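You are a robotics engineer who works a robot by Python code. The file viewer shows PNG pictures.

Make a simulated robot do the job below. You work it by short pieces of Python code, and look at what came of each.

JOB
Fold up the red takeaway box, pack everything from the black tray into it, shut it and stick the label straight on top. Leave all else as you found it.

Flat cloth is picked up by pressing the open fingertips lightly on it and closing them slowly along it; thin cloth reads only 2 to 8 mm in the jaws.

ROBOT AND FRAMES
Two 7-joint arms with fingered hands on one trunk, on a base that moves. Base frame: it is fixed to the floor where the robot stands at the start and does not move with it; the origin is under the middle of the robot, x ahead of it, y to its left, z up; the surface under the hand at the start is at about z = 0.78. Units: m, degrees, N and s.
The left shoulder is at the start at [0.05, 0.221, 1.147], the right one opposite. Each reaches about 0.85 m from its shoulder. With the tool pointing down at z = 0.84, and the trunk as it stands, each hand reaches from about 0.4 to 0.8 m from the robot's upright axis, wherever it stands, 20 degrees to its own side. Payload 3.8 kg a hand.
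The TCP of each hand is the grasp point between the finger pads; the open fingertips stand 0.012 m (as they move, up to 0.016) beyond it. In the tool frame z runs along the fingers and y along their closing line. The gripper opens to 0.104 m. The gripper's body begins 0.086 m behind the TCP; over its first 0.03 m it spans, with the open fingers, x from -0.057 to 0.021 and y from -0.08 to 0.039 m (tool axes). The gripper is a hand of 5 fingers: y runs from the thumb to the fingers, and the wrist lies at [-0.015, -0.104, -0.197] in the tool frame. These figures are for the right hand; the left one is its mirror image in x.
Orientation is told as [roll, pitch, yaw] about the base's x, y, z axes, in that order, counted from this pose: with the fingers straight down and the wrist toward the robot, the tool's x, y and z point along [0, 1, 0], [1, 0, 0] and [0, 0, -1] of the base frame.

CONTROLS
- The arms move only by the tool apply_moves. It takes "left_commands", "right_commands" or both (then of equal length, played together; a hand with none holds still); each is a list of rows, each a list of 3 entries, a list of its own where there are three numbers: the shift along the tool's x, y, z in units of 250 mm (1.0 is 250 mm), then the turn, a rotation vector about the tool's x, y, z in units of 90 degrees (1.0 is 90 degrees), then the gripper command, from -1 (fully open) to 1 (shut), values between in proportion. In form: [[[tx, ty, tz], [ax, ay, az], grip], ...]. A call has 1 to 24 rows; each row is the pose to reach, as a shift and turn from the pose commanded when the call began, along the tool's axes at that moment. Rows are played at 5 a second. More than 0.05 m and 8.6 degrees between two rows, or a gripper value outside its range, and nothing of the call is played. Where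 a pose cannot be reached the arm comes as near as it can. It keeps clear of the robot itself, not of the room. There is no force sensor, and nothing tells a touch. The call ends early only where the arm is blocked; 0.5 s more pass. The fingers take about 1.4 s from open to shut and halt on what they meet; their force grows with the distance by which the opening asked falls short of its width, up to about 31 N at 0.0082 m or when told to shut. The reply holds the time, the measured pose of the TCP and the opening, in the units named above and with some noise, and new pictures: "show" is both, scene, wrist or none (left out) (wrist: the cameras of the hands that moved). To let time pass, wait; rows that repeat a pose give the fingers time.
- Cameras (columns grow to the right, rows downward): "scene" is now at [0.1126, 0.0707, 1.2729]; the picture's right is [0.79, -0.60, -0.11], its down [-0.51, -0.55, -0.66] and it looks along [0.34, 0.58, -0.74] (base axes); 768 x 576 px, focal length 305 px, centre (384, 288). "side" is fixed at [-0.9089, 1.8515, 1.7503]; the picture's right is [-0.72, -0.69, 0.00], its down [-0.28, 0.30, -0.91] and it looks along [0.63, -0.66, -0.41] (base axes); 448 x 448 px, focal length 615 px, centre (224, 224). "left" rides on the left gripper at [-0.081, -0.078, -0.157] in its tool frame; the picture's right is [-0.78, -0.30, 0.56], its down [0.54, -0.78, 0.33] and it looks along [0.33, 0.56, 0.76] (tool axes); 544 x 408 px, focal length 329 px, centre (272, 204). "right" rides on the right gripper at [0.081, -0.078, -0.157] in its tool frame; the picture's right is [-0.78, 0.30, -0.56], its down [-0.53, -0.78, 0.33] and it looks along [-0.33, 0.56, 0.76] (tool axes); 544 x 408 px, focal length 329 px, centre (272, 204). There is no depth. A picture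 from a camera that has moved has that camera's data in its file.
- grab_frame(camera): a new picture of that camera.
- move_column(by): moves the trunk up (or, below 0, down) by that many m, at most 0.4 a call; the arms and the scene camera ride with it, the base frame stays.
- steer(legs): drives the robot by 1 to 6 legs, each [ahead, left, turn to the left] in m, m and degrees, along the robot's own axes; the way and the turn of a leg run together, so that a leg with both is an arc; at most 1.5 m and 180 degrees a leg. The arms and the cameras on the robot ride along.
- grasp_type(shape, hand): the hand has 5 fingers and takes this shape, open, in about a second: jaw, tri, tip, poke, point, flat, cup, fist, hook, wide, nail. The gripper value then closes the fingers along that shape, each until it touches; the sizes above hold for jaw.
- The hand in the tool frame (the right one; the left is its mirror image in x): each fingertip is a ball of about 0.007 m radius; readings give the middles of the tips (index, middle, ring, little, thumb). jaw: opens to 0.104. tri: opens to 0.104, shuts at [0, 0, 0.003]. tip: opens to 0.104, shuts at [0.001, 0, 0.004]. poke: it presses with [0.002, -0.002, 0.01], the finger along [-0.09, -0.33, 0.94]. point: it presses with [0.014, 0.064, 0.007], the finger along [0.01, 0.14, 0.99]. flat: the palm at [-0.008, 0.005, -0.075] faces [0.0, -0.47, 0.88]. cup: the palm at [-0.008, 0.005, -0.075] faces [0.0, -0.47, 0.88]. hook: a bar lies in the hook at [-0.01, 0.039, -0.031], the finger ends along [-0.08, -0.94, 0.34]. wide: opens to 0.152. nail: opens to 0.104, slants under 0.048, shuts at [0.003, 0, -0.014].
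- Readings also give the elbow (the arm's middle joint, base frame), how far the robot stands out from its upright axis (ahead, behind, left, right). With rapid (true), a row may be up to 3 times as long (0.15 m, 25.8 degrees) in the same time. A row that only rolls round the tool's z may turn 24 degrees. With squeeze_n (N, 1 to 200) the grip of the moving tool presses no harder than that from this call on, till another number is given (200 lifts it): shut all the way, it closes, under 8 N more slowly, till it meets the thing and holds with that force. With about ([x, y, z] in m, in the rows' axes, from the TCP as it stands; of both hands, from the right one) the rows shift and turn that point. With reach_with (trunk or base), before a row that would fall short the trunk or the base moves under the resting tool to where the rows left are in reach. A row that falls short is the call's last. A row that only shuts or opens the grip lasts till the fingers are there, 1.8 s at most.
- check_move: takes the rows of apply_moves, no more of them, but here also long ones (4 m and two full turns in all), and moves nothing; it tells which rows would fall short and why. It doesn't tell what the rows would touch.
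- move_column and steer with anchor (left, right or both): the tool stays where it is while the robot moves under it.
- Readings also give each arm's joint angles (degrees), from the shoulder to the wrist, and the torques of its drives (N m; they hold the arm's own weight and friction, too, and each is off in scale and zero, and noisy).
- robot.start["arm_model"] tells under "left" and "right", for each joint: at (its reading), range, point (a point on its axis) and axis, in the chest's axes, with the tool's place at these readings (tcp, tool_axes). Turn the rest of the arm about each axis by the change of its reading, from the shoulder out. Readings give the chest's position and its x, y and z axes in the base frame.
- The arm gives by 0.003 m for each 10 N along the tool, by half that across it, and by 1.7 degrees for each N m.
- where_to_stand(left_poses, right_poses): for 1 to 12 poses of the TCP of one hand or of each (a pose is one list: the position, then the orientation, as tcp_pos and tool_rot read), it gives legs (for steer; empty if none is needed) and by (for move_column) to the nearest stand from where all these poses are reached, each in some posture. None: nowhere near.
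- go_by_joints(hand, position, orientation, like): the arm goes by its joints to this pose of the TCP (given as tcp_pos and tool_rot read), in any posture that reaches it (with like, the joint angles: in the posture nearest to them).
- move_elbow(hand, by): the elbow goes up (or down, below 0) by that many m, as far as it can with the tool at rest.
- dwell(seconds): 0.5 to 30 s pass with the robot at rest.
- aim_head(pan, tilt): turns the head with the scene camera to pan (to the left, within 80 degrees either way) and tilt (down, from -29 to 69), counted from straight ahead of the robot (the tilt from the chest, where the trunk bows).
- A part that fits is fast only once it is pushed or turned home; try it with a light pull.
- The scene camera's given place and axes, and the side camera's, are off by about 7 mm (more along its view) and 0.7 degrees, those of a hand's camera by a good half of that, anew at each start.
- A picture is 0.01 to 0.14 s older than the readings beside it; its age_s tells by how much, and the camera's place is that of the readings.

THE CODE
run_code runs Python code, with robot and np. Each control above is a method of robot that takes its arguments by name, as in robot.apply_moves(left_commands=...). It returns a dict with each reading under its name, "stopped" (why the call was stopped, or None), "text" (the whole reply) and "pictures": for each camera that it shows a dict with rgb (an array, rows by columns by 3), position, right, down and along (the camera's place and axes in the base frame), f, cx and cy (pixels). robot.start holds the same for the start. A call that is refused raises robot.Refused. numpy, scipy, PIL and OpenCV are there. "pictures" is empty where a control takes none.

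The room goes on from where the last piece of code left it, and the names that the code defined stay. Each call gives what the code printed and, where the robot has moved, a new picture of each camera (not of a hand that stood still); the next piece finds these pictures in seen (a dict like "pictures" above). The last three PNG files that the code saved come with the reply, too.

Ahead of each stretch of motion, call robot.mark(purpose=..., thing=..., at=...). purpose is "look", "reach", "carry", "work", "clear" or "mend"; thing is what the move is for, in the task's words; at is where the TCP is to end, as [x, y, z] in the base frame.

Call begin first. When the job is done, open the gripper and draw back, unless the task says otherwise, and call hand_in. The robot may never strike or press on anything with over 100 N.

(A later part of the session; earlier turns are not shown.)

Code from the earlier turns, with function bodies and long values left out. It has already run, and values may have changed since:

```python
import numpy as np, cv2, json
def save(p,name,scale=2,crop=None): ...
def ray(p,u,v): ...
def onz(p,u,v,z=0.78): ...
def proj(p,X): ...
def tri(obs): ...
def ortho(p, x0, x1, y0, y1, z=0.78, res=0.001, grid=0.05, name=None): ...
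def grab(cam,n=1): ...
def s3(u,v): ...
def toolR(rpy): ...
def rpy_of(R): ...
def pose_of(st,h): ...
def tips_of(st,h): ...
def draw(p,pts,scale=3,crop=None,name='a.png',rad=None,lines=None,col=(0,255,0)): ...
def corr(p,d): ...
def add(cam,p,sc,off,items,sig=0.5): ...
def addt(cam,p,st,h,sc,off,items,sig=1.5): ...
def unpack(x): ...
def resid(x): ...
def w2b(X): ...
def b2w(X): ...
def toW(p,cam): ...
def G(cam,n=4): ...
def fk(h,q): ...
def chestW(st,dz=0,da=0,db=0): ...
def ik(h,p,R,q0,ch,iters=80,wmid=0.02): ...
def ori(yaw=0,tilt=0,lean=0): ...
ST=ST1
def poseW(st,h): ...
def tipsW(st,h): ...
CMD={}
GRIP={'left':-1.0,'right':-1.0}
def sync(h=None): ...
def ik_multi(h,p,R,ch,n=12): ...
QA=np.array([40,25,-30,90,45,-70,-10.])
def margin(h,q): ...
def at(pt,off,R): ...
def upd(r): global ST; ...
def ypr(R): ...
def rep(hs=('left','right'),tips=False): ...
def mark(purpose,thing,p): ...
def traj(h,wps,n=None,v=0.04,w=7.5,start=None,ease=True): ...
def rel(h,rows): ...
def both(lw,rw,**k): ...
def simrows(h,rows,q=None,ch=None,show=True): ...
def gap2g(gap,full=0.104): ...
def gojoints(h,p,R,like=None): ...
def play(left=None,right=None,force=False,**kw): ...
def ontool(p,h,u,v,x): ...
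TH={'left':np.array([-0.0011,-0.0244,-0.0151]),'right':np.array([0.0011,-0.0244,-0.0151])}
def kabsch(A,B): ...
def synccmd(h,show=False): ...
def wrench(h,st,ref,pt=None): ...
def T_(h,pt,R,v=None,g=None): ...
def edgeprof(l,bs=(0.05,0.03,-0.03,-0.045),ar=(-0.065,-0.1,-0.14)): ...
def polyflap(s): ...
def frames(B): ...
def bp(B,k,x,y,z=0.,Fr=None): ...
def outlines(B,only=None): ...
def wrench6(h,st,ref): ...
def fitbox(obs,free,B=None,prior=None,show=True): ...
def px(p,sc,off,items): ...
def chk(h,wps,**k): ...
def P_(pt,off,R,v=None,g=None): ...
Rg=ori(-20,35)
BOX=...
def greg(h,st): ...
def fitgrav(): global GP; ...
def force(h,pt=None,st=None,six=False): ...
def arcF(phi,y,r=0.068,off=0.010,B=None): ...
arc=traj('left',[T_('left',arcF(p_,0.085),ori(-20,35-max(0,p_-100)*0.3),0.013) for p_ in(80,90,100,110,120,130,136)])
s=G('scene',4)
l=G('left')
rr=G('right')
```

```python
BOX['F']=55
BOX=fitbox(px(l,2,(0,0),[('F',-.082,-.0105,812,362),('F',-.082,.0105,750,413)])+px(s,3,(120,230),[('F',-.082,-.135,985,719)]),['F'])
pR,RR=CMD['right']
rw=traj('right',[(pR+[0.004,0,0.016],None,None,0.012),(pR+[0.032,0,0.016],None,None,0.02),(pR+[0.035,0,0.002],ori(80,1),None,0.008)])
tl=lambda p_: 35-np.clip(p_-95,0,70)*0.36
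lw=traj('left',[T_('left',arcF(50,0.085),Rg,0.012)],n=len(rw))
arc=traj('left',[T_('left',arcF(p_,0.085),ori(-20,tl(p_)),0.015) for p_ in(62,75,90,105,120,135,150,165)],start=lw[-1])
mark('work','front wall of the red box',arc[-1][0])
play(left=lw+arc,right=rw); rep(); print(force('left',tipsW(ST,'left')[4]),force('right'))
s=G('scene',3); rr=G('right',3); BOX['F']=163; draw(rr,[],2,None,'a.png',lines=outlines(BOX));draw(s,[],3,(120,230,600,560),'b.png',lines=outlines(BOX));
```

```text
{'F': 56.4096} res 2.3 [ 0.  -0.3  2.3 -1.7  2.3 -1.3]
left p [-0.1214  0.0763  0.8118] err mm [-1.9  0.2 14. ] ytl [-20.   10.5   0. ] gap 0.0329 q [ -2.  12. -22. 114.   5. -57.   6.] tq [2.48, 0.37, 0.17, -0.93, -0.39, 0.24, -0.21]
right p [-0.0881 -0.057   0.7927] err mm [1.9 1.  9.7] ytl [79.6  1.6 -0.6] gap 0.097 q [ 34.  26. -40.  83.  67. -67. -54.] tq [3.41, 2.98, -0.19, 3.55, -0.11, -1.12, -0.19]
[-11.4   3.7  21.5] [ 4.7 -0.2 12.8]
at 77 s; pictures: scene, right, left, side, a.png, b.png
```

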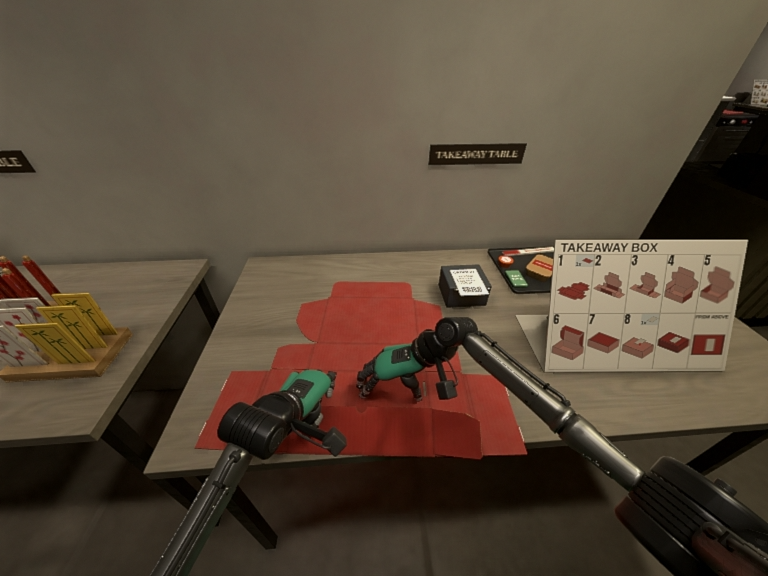

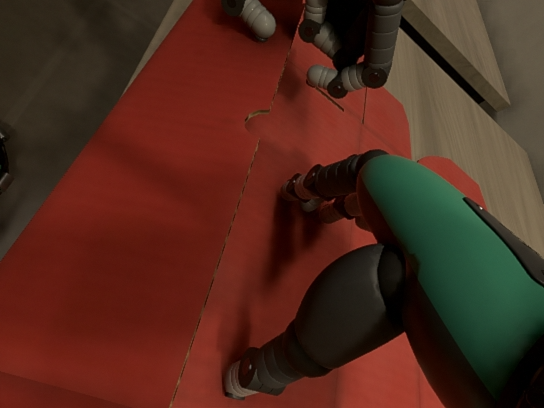

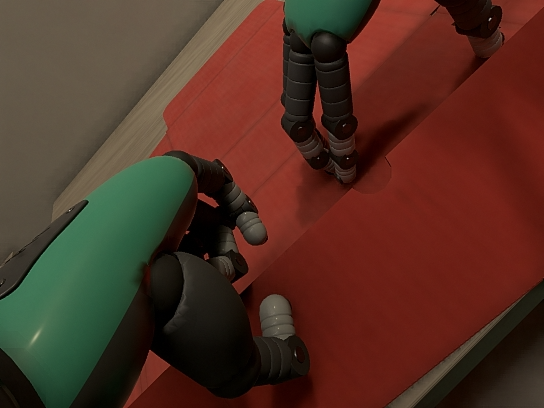

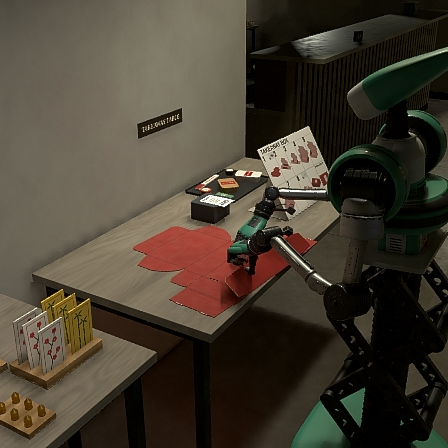

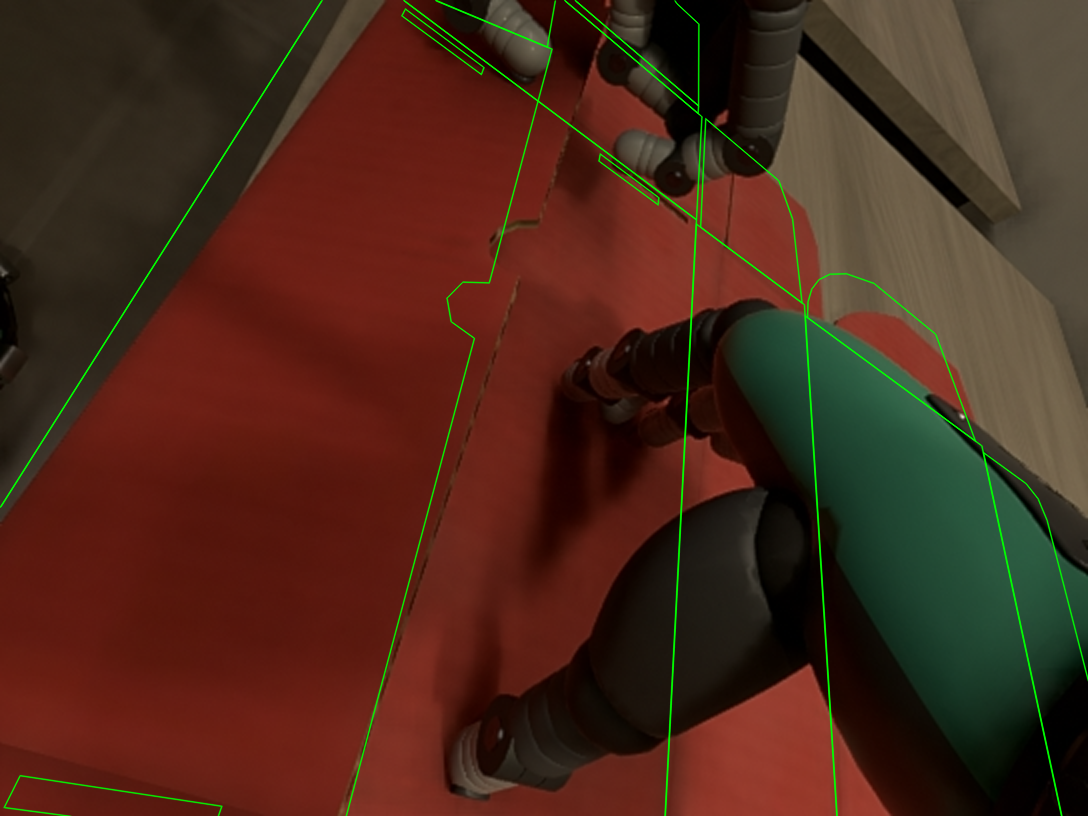

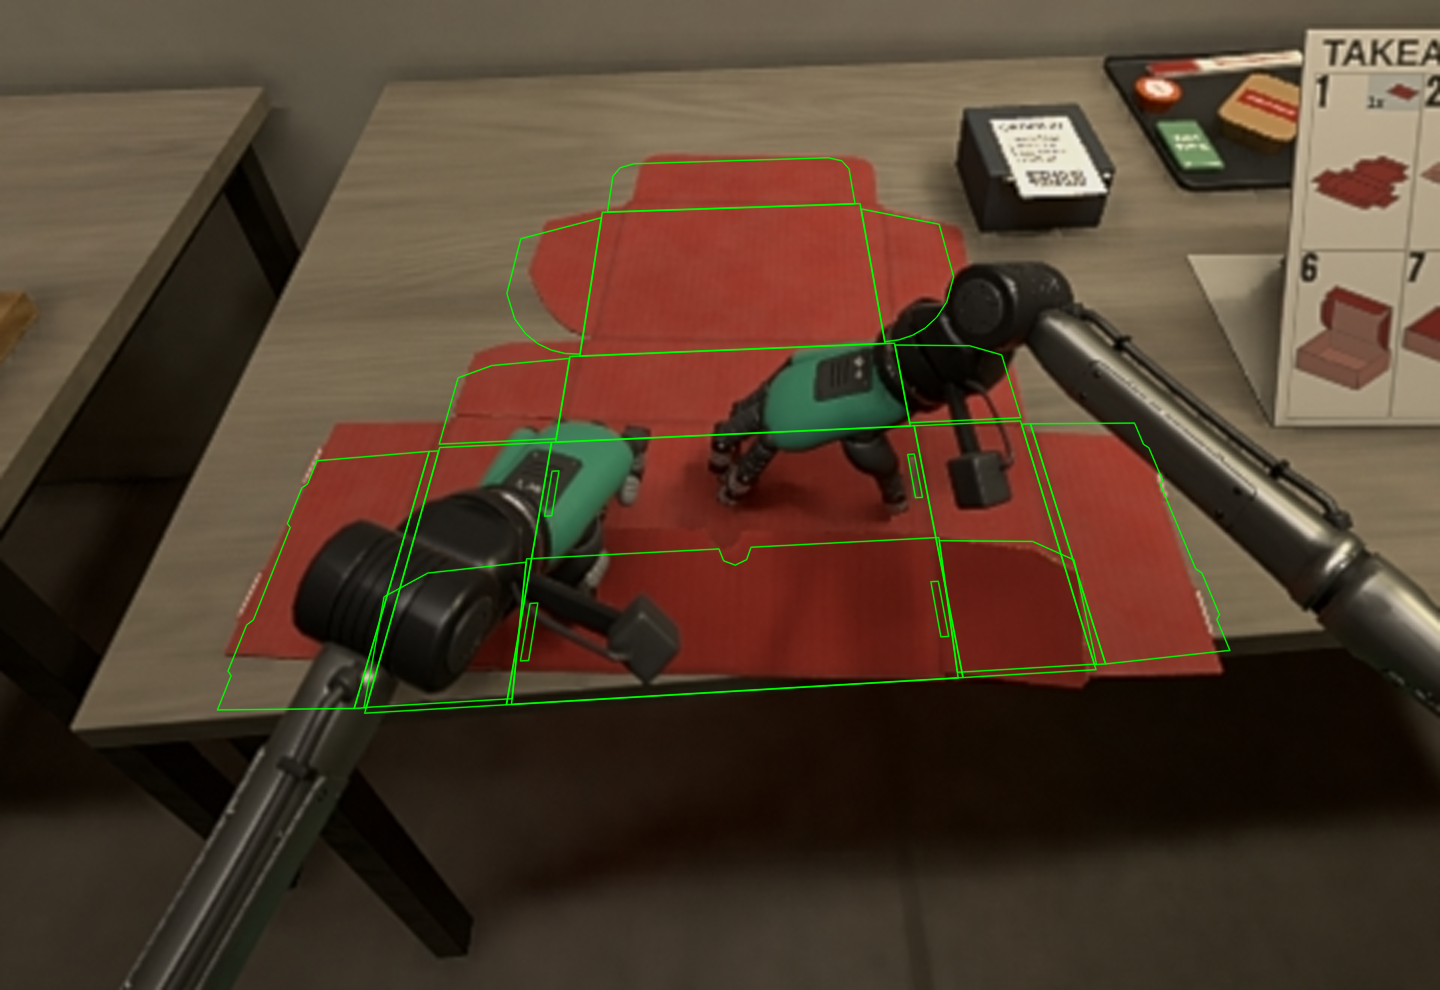

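```python
BOX['F']=140
BOX=fitbox(px(s,3,(120,230),[('IL',-.0853,.0807,226,655),('IL',.0853,.0807,335,423),('IR',-.0853,-.0807,1222,672),('fL',.1465,.073,545,222),('fR',.1465,-.073,962,229)])+px(rr,2,(0,0),[('F',-.082,-.0105,519,279),('F',-.082,.0105,540,222)]),['a','b','yaw','F'])
draw(s,[],6,(330,380,560,480),'a.png',lines=outlines(BOX)); save(G('side',6),'b.png',7,(160,220,330,330))
F0=BOX['F']
mark('clear','front wall of the red box',at(arcF(50,0.08),TH['left'],Rg))
w=[T_('left',arcF(p_,0.075,r=0.073),ori(-20,tl(p_)),0.014) for p_ in(F0-3,120,105,90,75,62)]+[T_('left',arcF(58,0.08,r=0.10),Rg,0.02)]
play(left=traj('left',w)); rep(); print(force('left',tipsW(ST,'left')[4]),force('right'))
s=G('scene',3); rr=G('right',3); l=G('left',3); BOX['F']=60; draw(s,[],3,(120,230,600,560),'c.png',lines=outlines(BOX));
```

```text
{'a': -0.1065, 'b': 0.0021, 'yaw': -5.2949, 'F': 143.884} res 1.2 
left p [-0.2253  0.0853  0.8624] err mm [-0.6 -1.8 -0. ] ytl [-20.   35.3  -0.2] gap 0.0321 q [-38.  16. -17. 135.  -7. -18.   8.] tq [-0.14, 0.05, -0.34, 7.68, 0.1, 1.0, -0.05]
right p [-0.088  -0.0559  0.7925] err mm [2.  2.1 9.5] ytl [80.1  1.9 -0.3] gap 0.096 q [ 34.  25. -40.  83.  68. -67. -54.] tq [3.67, 5.43, 0.45, 2.08, -1.19, -0.26, -0.27]
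[0.4 0.6 0.2] [-0.8  0.4 16.7]
at 81 s; pictures: scene, left, side, a.png, b.png, c.png
```

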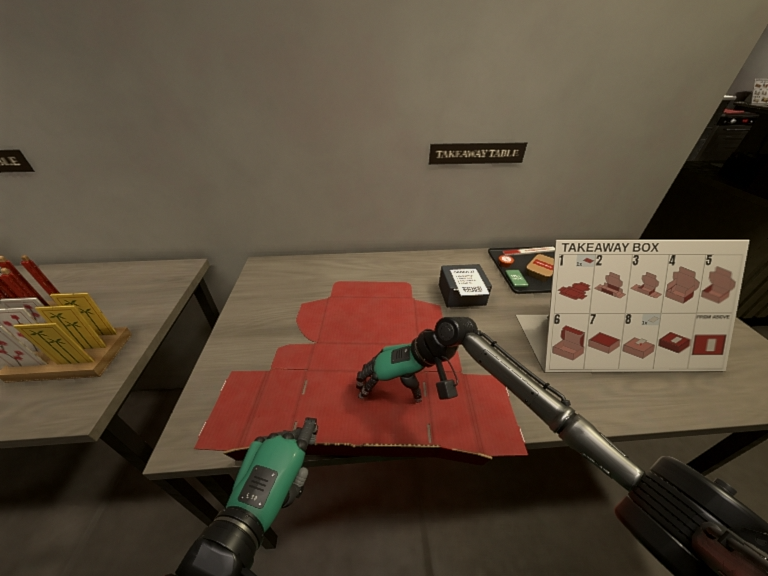

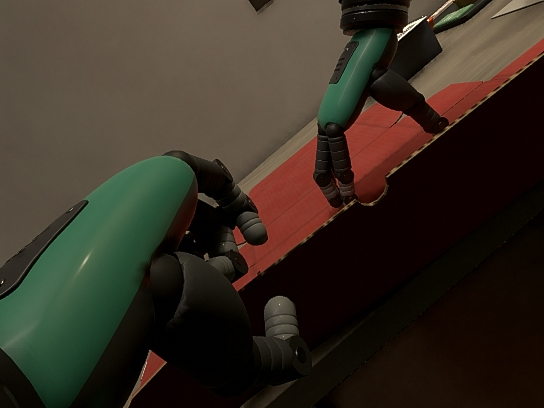

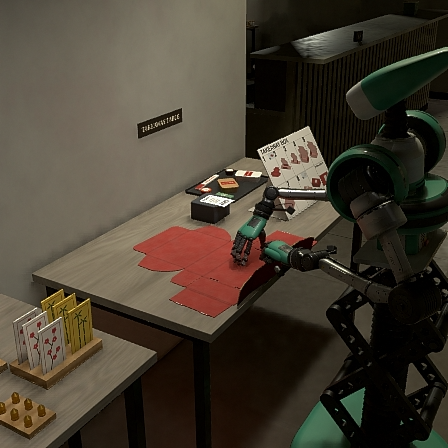

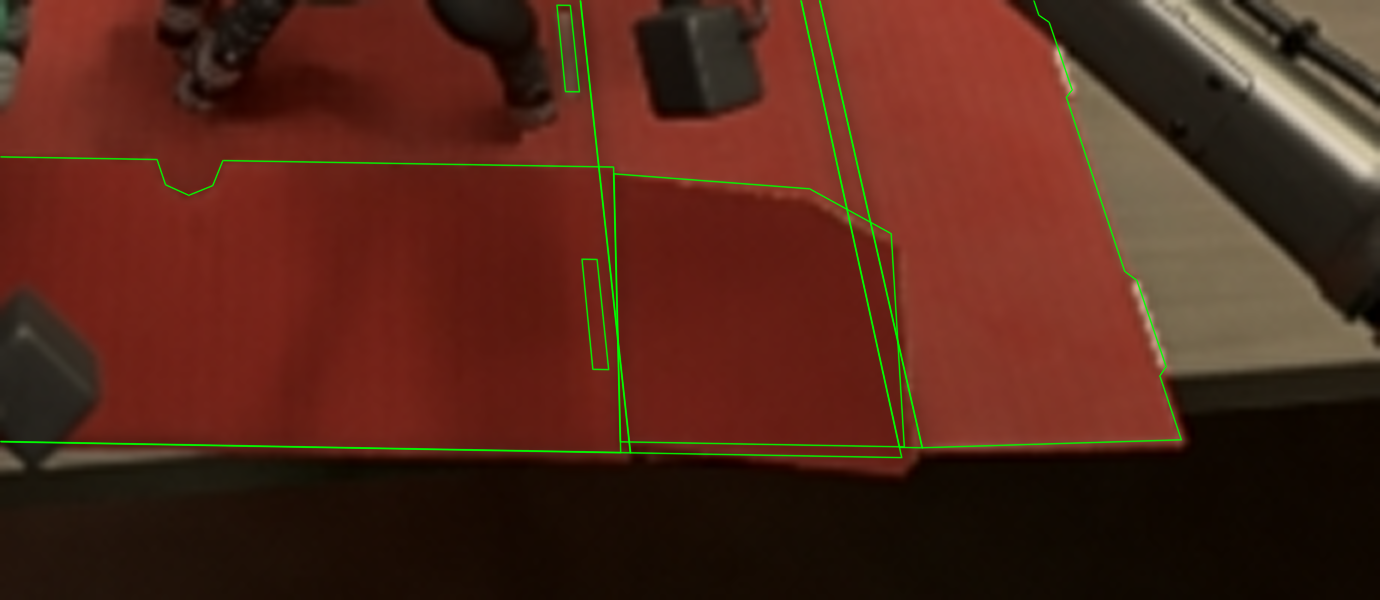

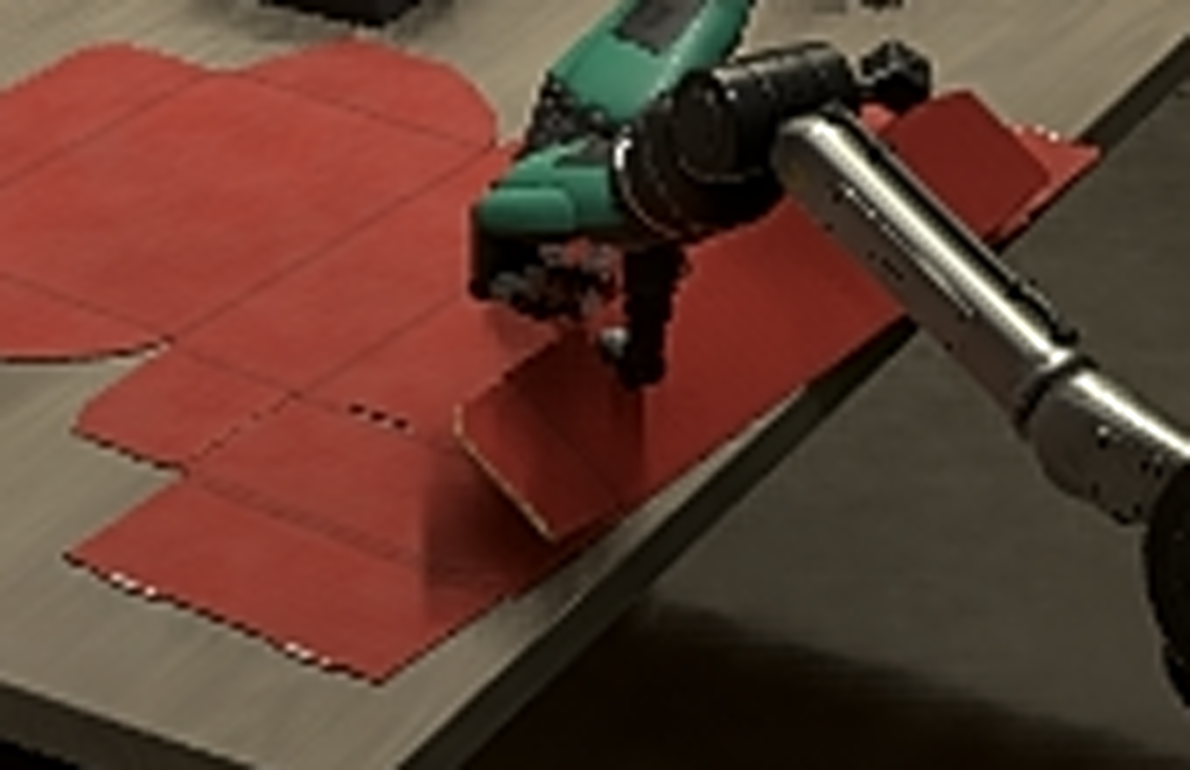

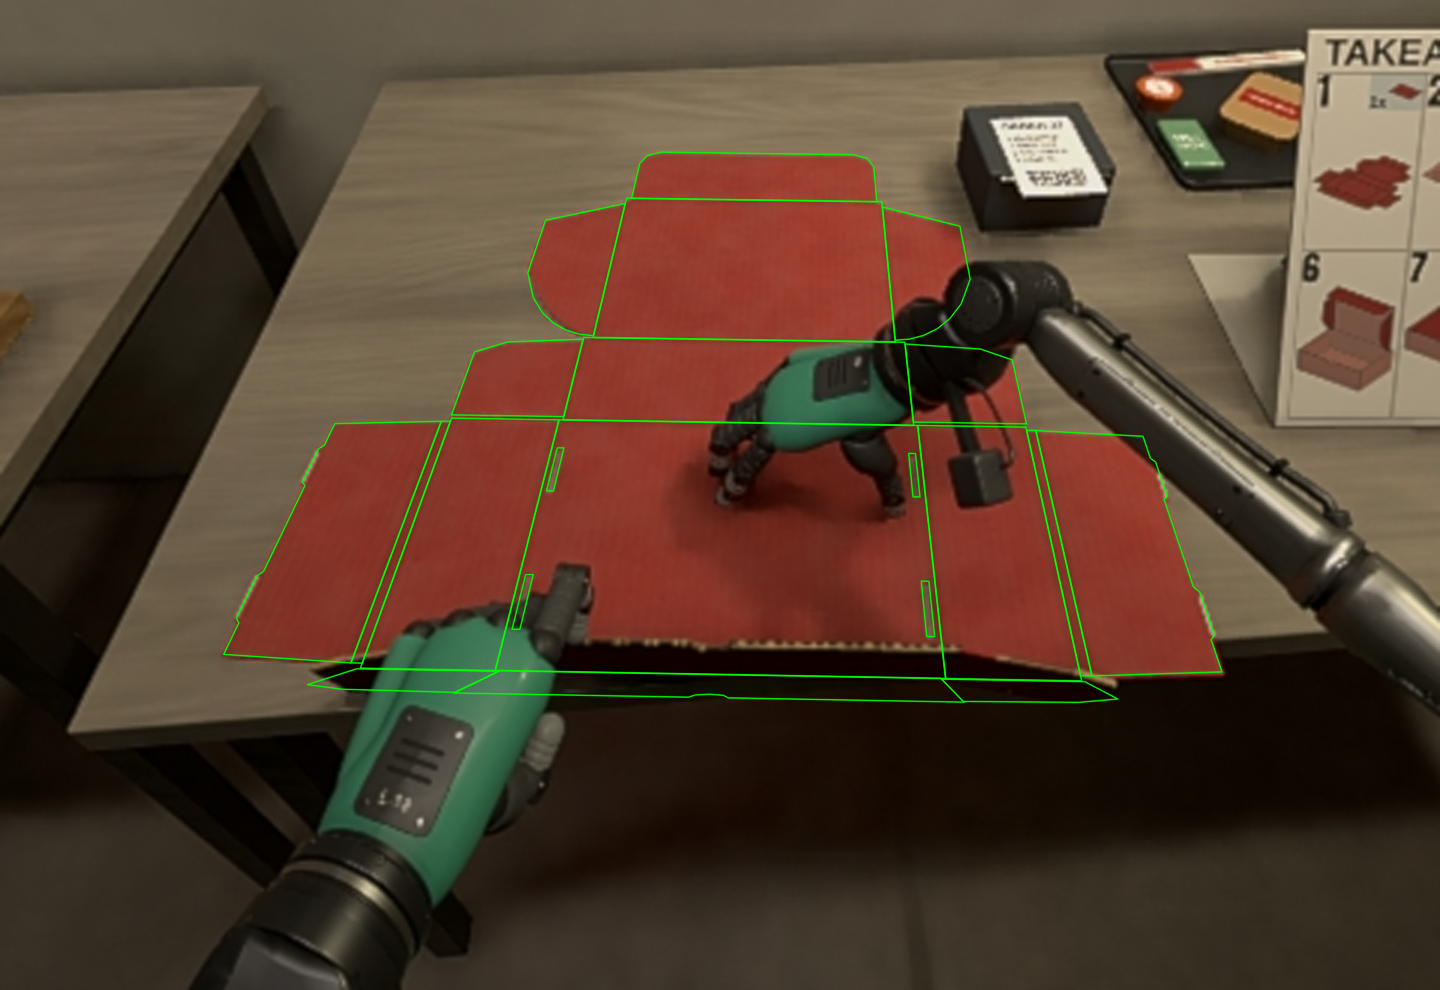

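```python
BOX['F']=79
BOX=fitbox(px(l,1,(0,0),[('F',-.082,-.0105,385.5,177),('F',-.082,.0105,356,201)])+px(s,3,(120,230),[('F',-.082,-.135,958,650)]),['F'])
BOX=fitbox(px(s,3,(120,230),[('eFR',-.0637,-.087,1116,683),('eFL',-.0637,.087,311,672)]),['eFR','eFL'])
pR,RR=CMD['right']
top=bp(BOX,'F',-0.082,-0.04); print(top)
Rp=ori(BOX['yaw'],-(90-BOX['F'])*-1*0.6)
rw=[(pR+[0,0,0.04],None,None,0.025),([-0.13,-0.055,0.90],ori(55,3),gap2g(0.08)),([top[0],top[1],0.905],Rp,gap2g(0.05))]
lw=[([-0.235,0.13,0.88],ori(-25,25)),([-0.17,0.27,0.90],ori(-50,10),-1)]
b=both(lw,rw); simrows('left',b['left']); simrows('right',b['right'])
mark('reach','front wall of the red box',rw[-1][0])
if play(**b):
    mark('reach','back wall of the red box',[0.02,0.22,0.79])
    upd(robot.grasp_type(shape='flat',hand='left')); GRIP['left']=-1
rep(tips=True)
s=G('scene',3); rr=G('right',3); l=G('left',3); draw(s,tipsW(ST,'left'),3,(60,230,540,560),'a.png',0.007,lines=outlines(BOX));draw(l,tipsW(ST,'left'),2,None,'b.png',0.007);
```

```text
{'F': 77.6077} res 2.4 [-1.5  2.4 -0.2  0.6  0.8 -0.5]
{'eFR': -7.9627, 'eFL': -8.9748} res 0.3 
[-0.2193 -0.0276  0.8614]
left 15 rows worst [0.007 0.759] margin 2 q [-22.  80.   5. 119. 100. -34. -40.] elbow [-0.54  0.51  1.17]
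right 15 rows worst [0.    0.003] margin 10 q [ 11.  19. -53. 134. -22. -99.  55.] elbow [-0.48 -0.29  0.94]
left p [-0.1702  0.2693  0.8989] err mm [-0.2 -0.7 -1.1] ytl [-50.   10.3   0.3] gap 0.0 q [-44.  87.  23. 120. 106. -27. -42.] tq [6.62, 5.59, 6.75, 2.31, 0.42, 0.77, -0.12]
   tips tool [[-0.0115, 0.0956, -0.0224], [0.0116, 0.1043, -0.0166], [0.0323, 0.0922, -0.0181], [0.0549, 0.069, -0.0298], [-0.0473, 0.0528, -0.0466]] 
   tips W [[-0.1212, 0.1928, 0.938], [-0.0973, 0.2003, 0.9339], [-0.0893, 0.2229, 0.9334], [-0.0881, 0.2565, 0.9408], [-0.1785, 0.2053, 0.9539]]
right p [-0.2198 -0.0281  0.9068] err mm [-0.4 -0.5  1.8] ytl [-5.3  7.4 -0.1] gap 0.0508 q [  7.  17. -51. 134. -25. -98.  51.] tq [3.95, -1.72, 1.49, 7.4, -0.64, 0.65, -0.11]
   tips tool [[0.0057, 0.0317, 0.0039], [-0.0105, 0.0316, 0.0039], [-0.0264, 0.0331, 0.0002], [-0.0416, 0.0337, -0.0121], [-0.0002, -0.0329, 0.0026]] 
   tips W [[-0.1875, -0.0254, 0.907], [-0.1891, -0.0415, 0.907], [-0.1895, -0.0574, 0.9109], [-0.1919, -0.0724, 0.9232], [-0.252, -0.0253, 0.9]]
at 87 s; pictures: scene, right, left, side, a.png, b.png
```

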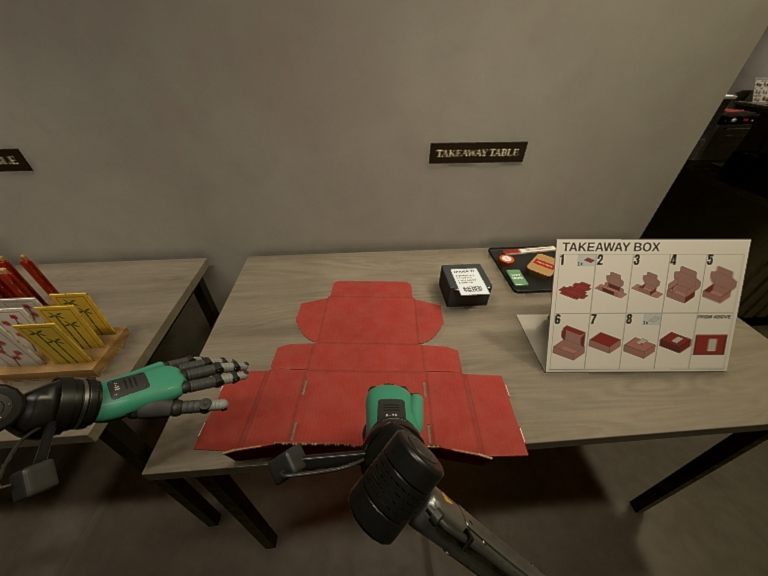

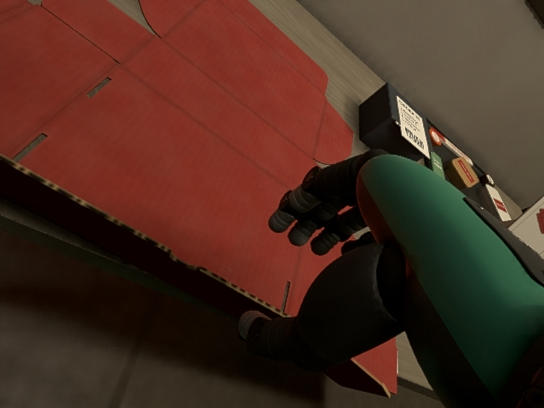

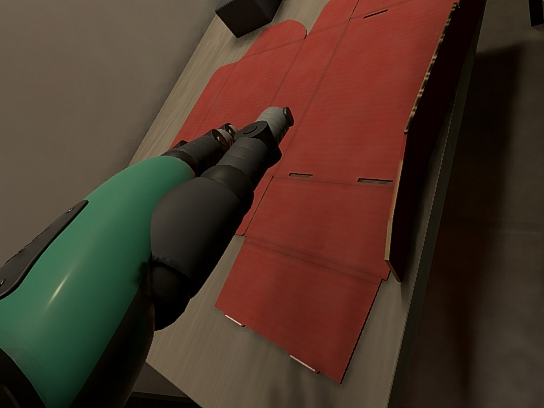

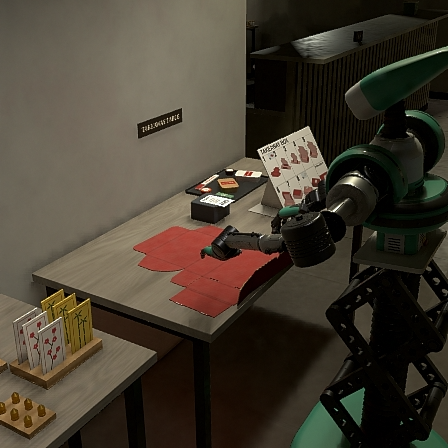

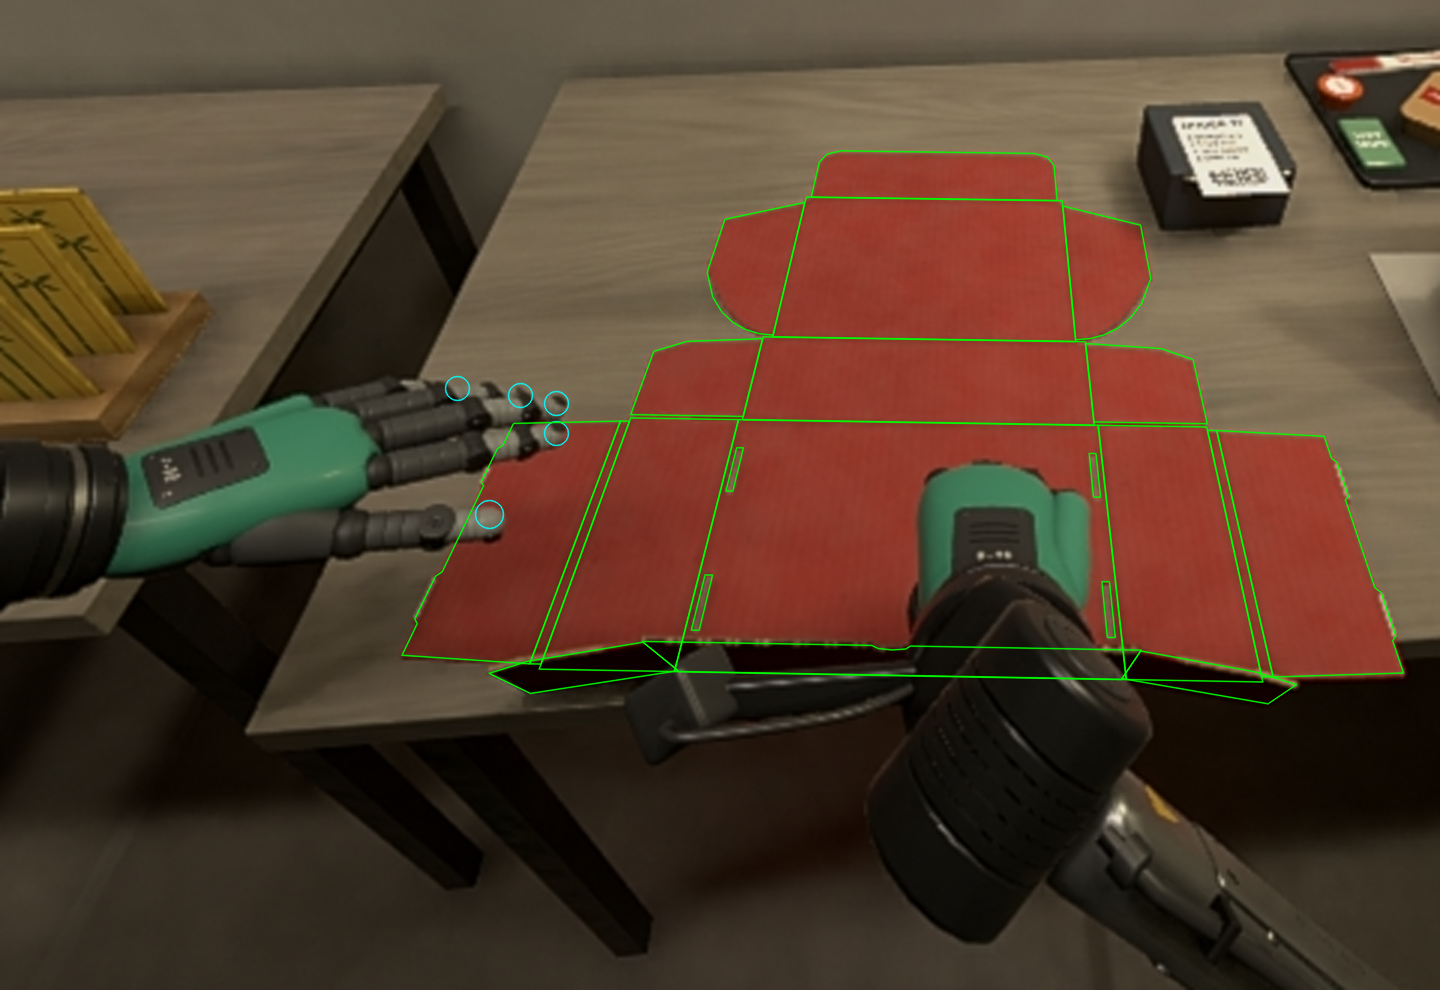

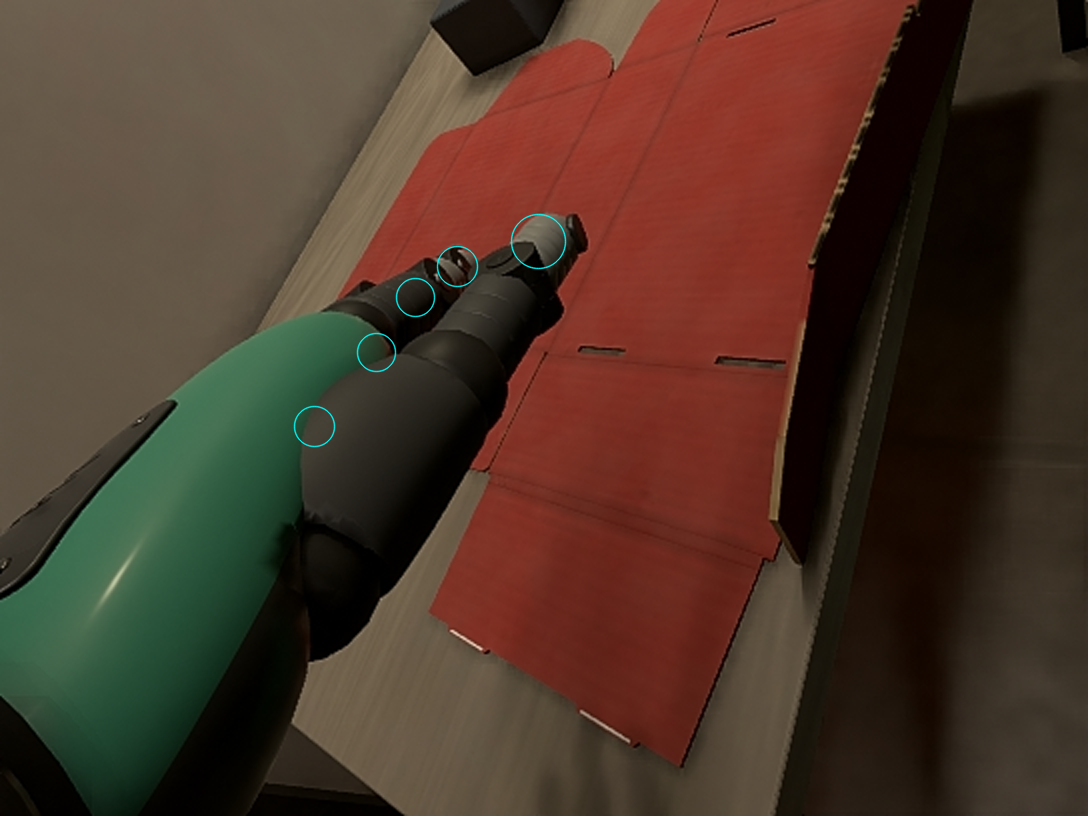

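```python
gp=bp(BOX,'F',-0.058,-0.04,-0.0005); Rp=ori(BOX['yaw'],8)
mark('reach','front wall of the red box',gp)
play(right=traj('right',[(gp+[-0.002,0,0.012],Rp,gap2g(0.04),0.025),(gp,Rp,gap2g(0.03),0.012)])+[(gp,Rp,1.0)]); rep(['right'],tips=True)
rr=G('right',3); draw(rr,[],2,None,'a.png',lines=outlines(BOX))
B2=dict(BOX); B2.update(a=-0.075,b=0.0,yaw=28.)
gp2=bp(B2,'F',-0.058,-0.04,-0.0005)+[0.012,0.006,0.075]; Rp2=ori(30,0)
rw=traj('right',[(gp+[0.002,0,0.03],ori(BOX['yaw']+2,4),1,0.015),(gp2,Rp2,1,0.012)],w=3.5)
simrows('right',rw)
FT={'left':np.array([-0.0473,0.0528,-0.0466]),'right':np.array([0.0473,0.0528,-0.0466])}
Rl=ori(28-90,14)
for y in(0.27,0.115):
    q,e,pts=ik('left',at(bp(B2,'base',0.092+0.068,y,0.022),FT['left'],Rl),Rl,QA,chestW(ST)); print(q.round(),e,pts[3].round(2),pts[5].round(2))
```

```text
right p [-0.2161 -0.0288  0.8369] err mm [-1.4 -0.8 -0.9] ytl [-5.1  7.9 -0.1] gap 0.0 q [  3.  20. -52. 126. -27. -86.  58.] tq [3.59, -0.9, 1.21, 7.84, -0.77, 0.65, -0.06]
   tips tool [[0.0086, 0.0033, 0.003], [-0.0112, 0.0041, 0.0016], [-0.0283, 0.003, -0.0003], [-0.0432, 0.0024, -0.0119], [0.0011, -0.0085, 0.0038]] 
   tips W [[-0.2116, -0.0206, 0.8344], [-0.2128, -0.0404, 0.8359], [-0.2157, -0.0573, 0.8377], [-0.2192, -0.0719, 0.8491], [-0.2238, -0.027, 0.832]]
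right 13 rows worst [0.    0.002] margin 13 q [ 22.  32. -32. 125.  29. -81.  17.] elbow [-0.43 -0.36  0.98]
[  41.   34.  -16.   32.   92.  -74. -101.] (np.float64(2.0820777689868853e-05), np.float64(0.005240507778819466)) [-0.37  0.38  1.04] [-0.09  0.51  0.91]
[ 52.  18. -21.  22.  86. -64. -97.] (np.float64(9.49500454806249e-05), np.float64(0.017788417789607106)) [-0.31  0.3   1.05] [-0.02  0.37  0.91]
at 90 s; pictures: scene, right, side, a.png
```

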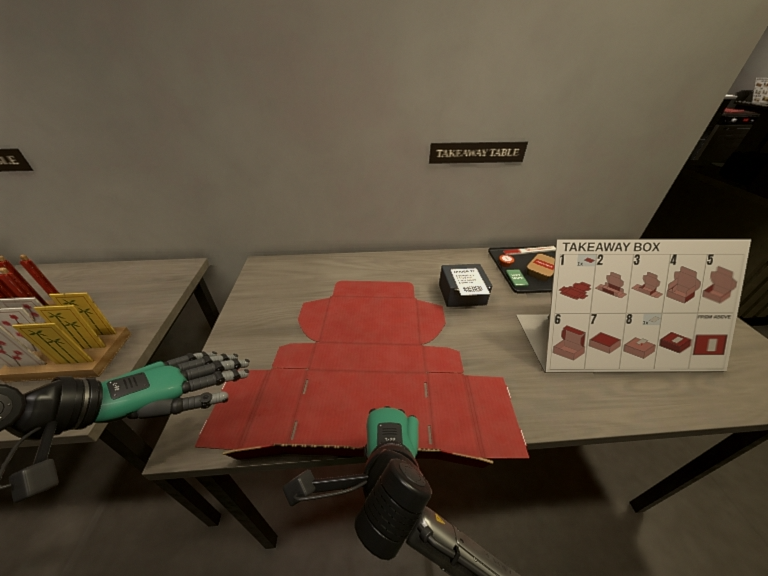

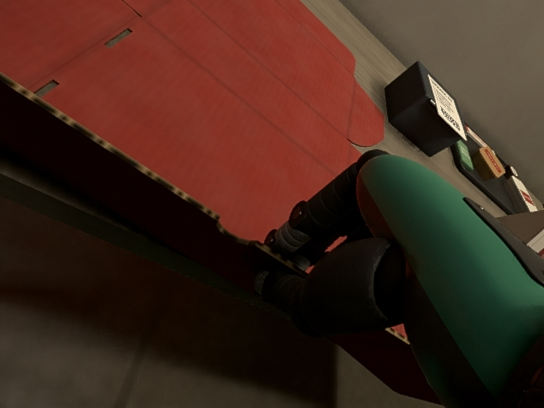

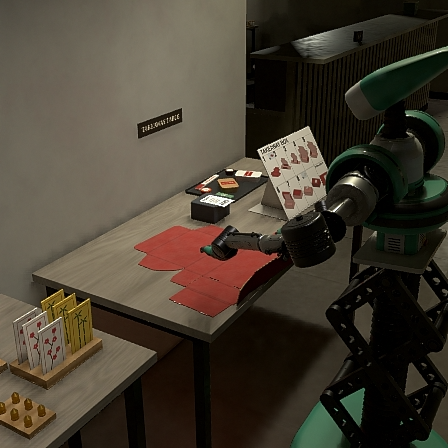

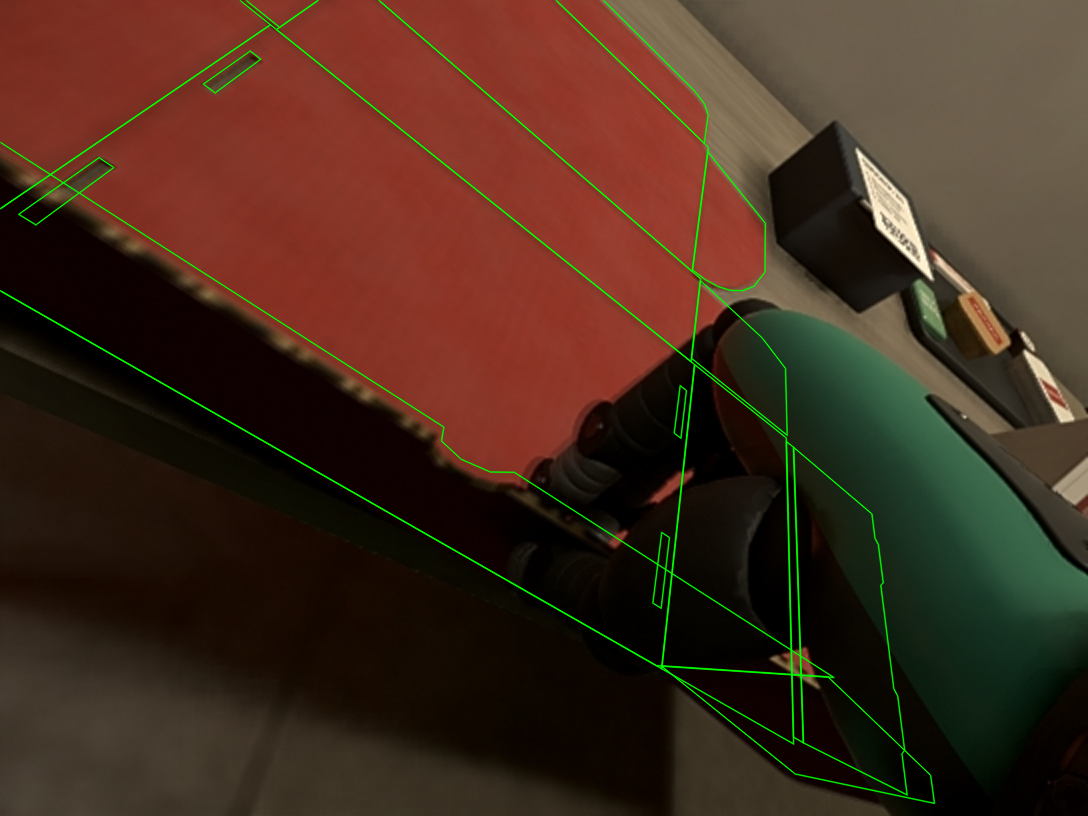

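```python
mark('carry','red box blank',gp2)
lw=traj('left',[(at([-0.10,0.37,0.90],FT['left'],ori(-60,14)),ori(-60,14))],n=len(rw))
simrows('left',lw)
play(right=rw,left=lw); rep(tips=True); print(force('right'))
s=G('scene',3); rr=G('right',3); l=G('left',3); sd=G('side',4)
BOX.update(a=-0.07,b=0.0,yaw=26,pitch=11,z=0.835,B=6,lid=4,F=85)
draw(s,[],3,(100,230,580,560),'a.png',lines=outlines(BOX));draw(l,[],2,None,'b.png',lines=outlines(BOX));draw(sd,[],6,(90,180,330,340),'c.png',lines=outlines(BOX));
```

```text
left 13 rows worst [ 0.139 19.892] margin 2 q [ -64.  111.   43.   67.  162.  -52. -111.] elbow [-0.42  0.49  1.25]
left p [-0.0794  0.4273  0.8398] err mm [-0.3 -1.  -2.2] ytl [-59.9  14.    0. ] gap 0.0 q [ 26.  53. -15.  60. 107. -74. -87.] tq [9.62, 10.75, 5.46, 4.27, 0.99, 0.08, -0.03]
   tips tool [[-0.0126, 0.096, -0.025], [0.0113, 0.1054, -0.0189], [0.0332, 0.0986, -0.0235], [0.055, 0.075, -0.0358], [-0.0409, 0.0561, -0.0468]] 
   tips W [[-0.0466, 0.3456, 0.8873], [-0.0206, 0.3484, 0.8836], [-0.0055, 0.366, 0.8865], [0.0004, 0.3993, 0.8927], [-0.0931, 0.3695, 0.8988]]
right p [-0.1371 -0.079   0.914 ] err mm [-0.2 -0.4  1.2] ytl [30.   0.1  0. ] gap 0.0 q [ 20.  30. -30. 124.  28. -82.  15.] tq [7.29, 2.69, 4.59, 7.09, -0.08, 0.87, -0.23]
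   tips tool [[0.0059, 0.0074, 0.0052], [-0.0103, 0.0037, 0.0027], [-0.0282, -0.001, -0.0012], [-0.0421, -0.0001, -0.0131], [0.002, -0.0057, 0.0016]] 
   tips W [[-0.1336, -0.0701, 0.9088], [-0.1287, -0.086, 0.9113], [-0.1238, -0.1039, 0.9152], [-0.1161, -0.1155, 0.9271], [-0.143, -0.0801, 0.9124]]
[ 0.4 -0.4 -0.9]
at 94 s; pictures: scene, right, left, side, a.png, b.png, c.png
```

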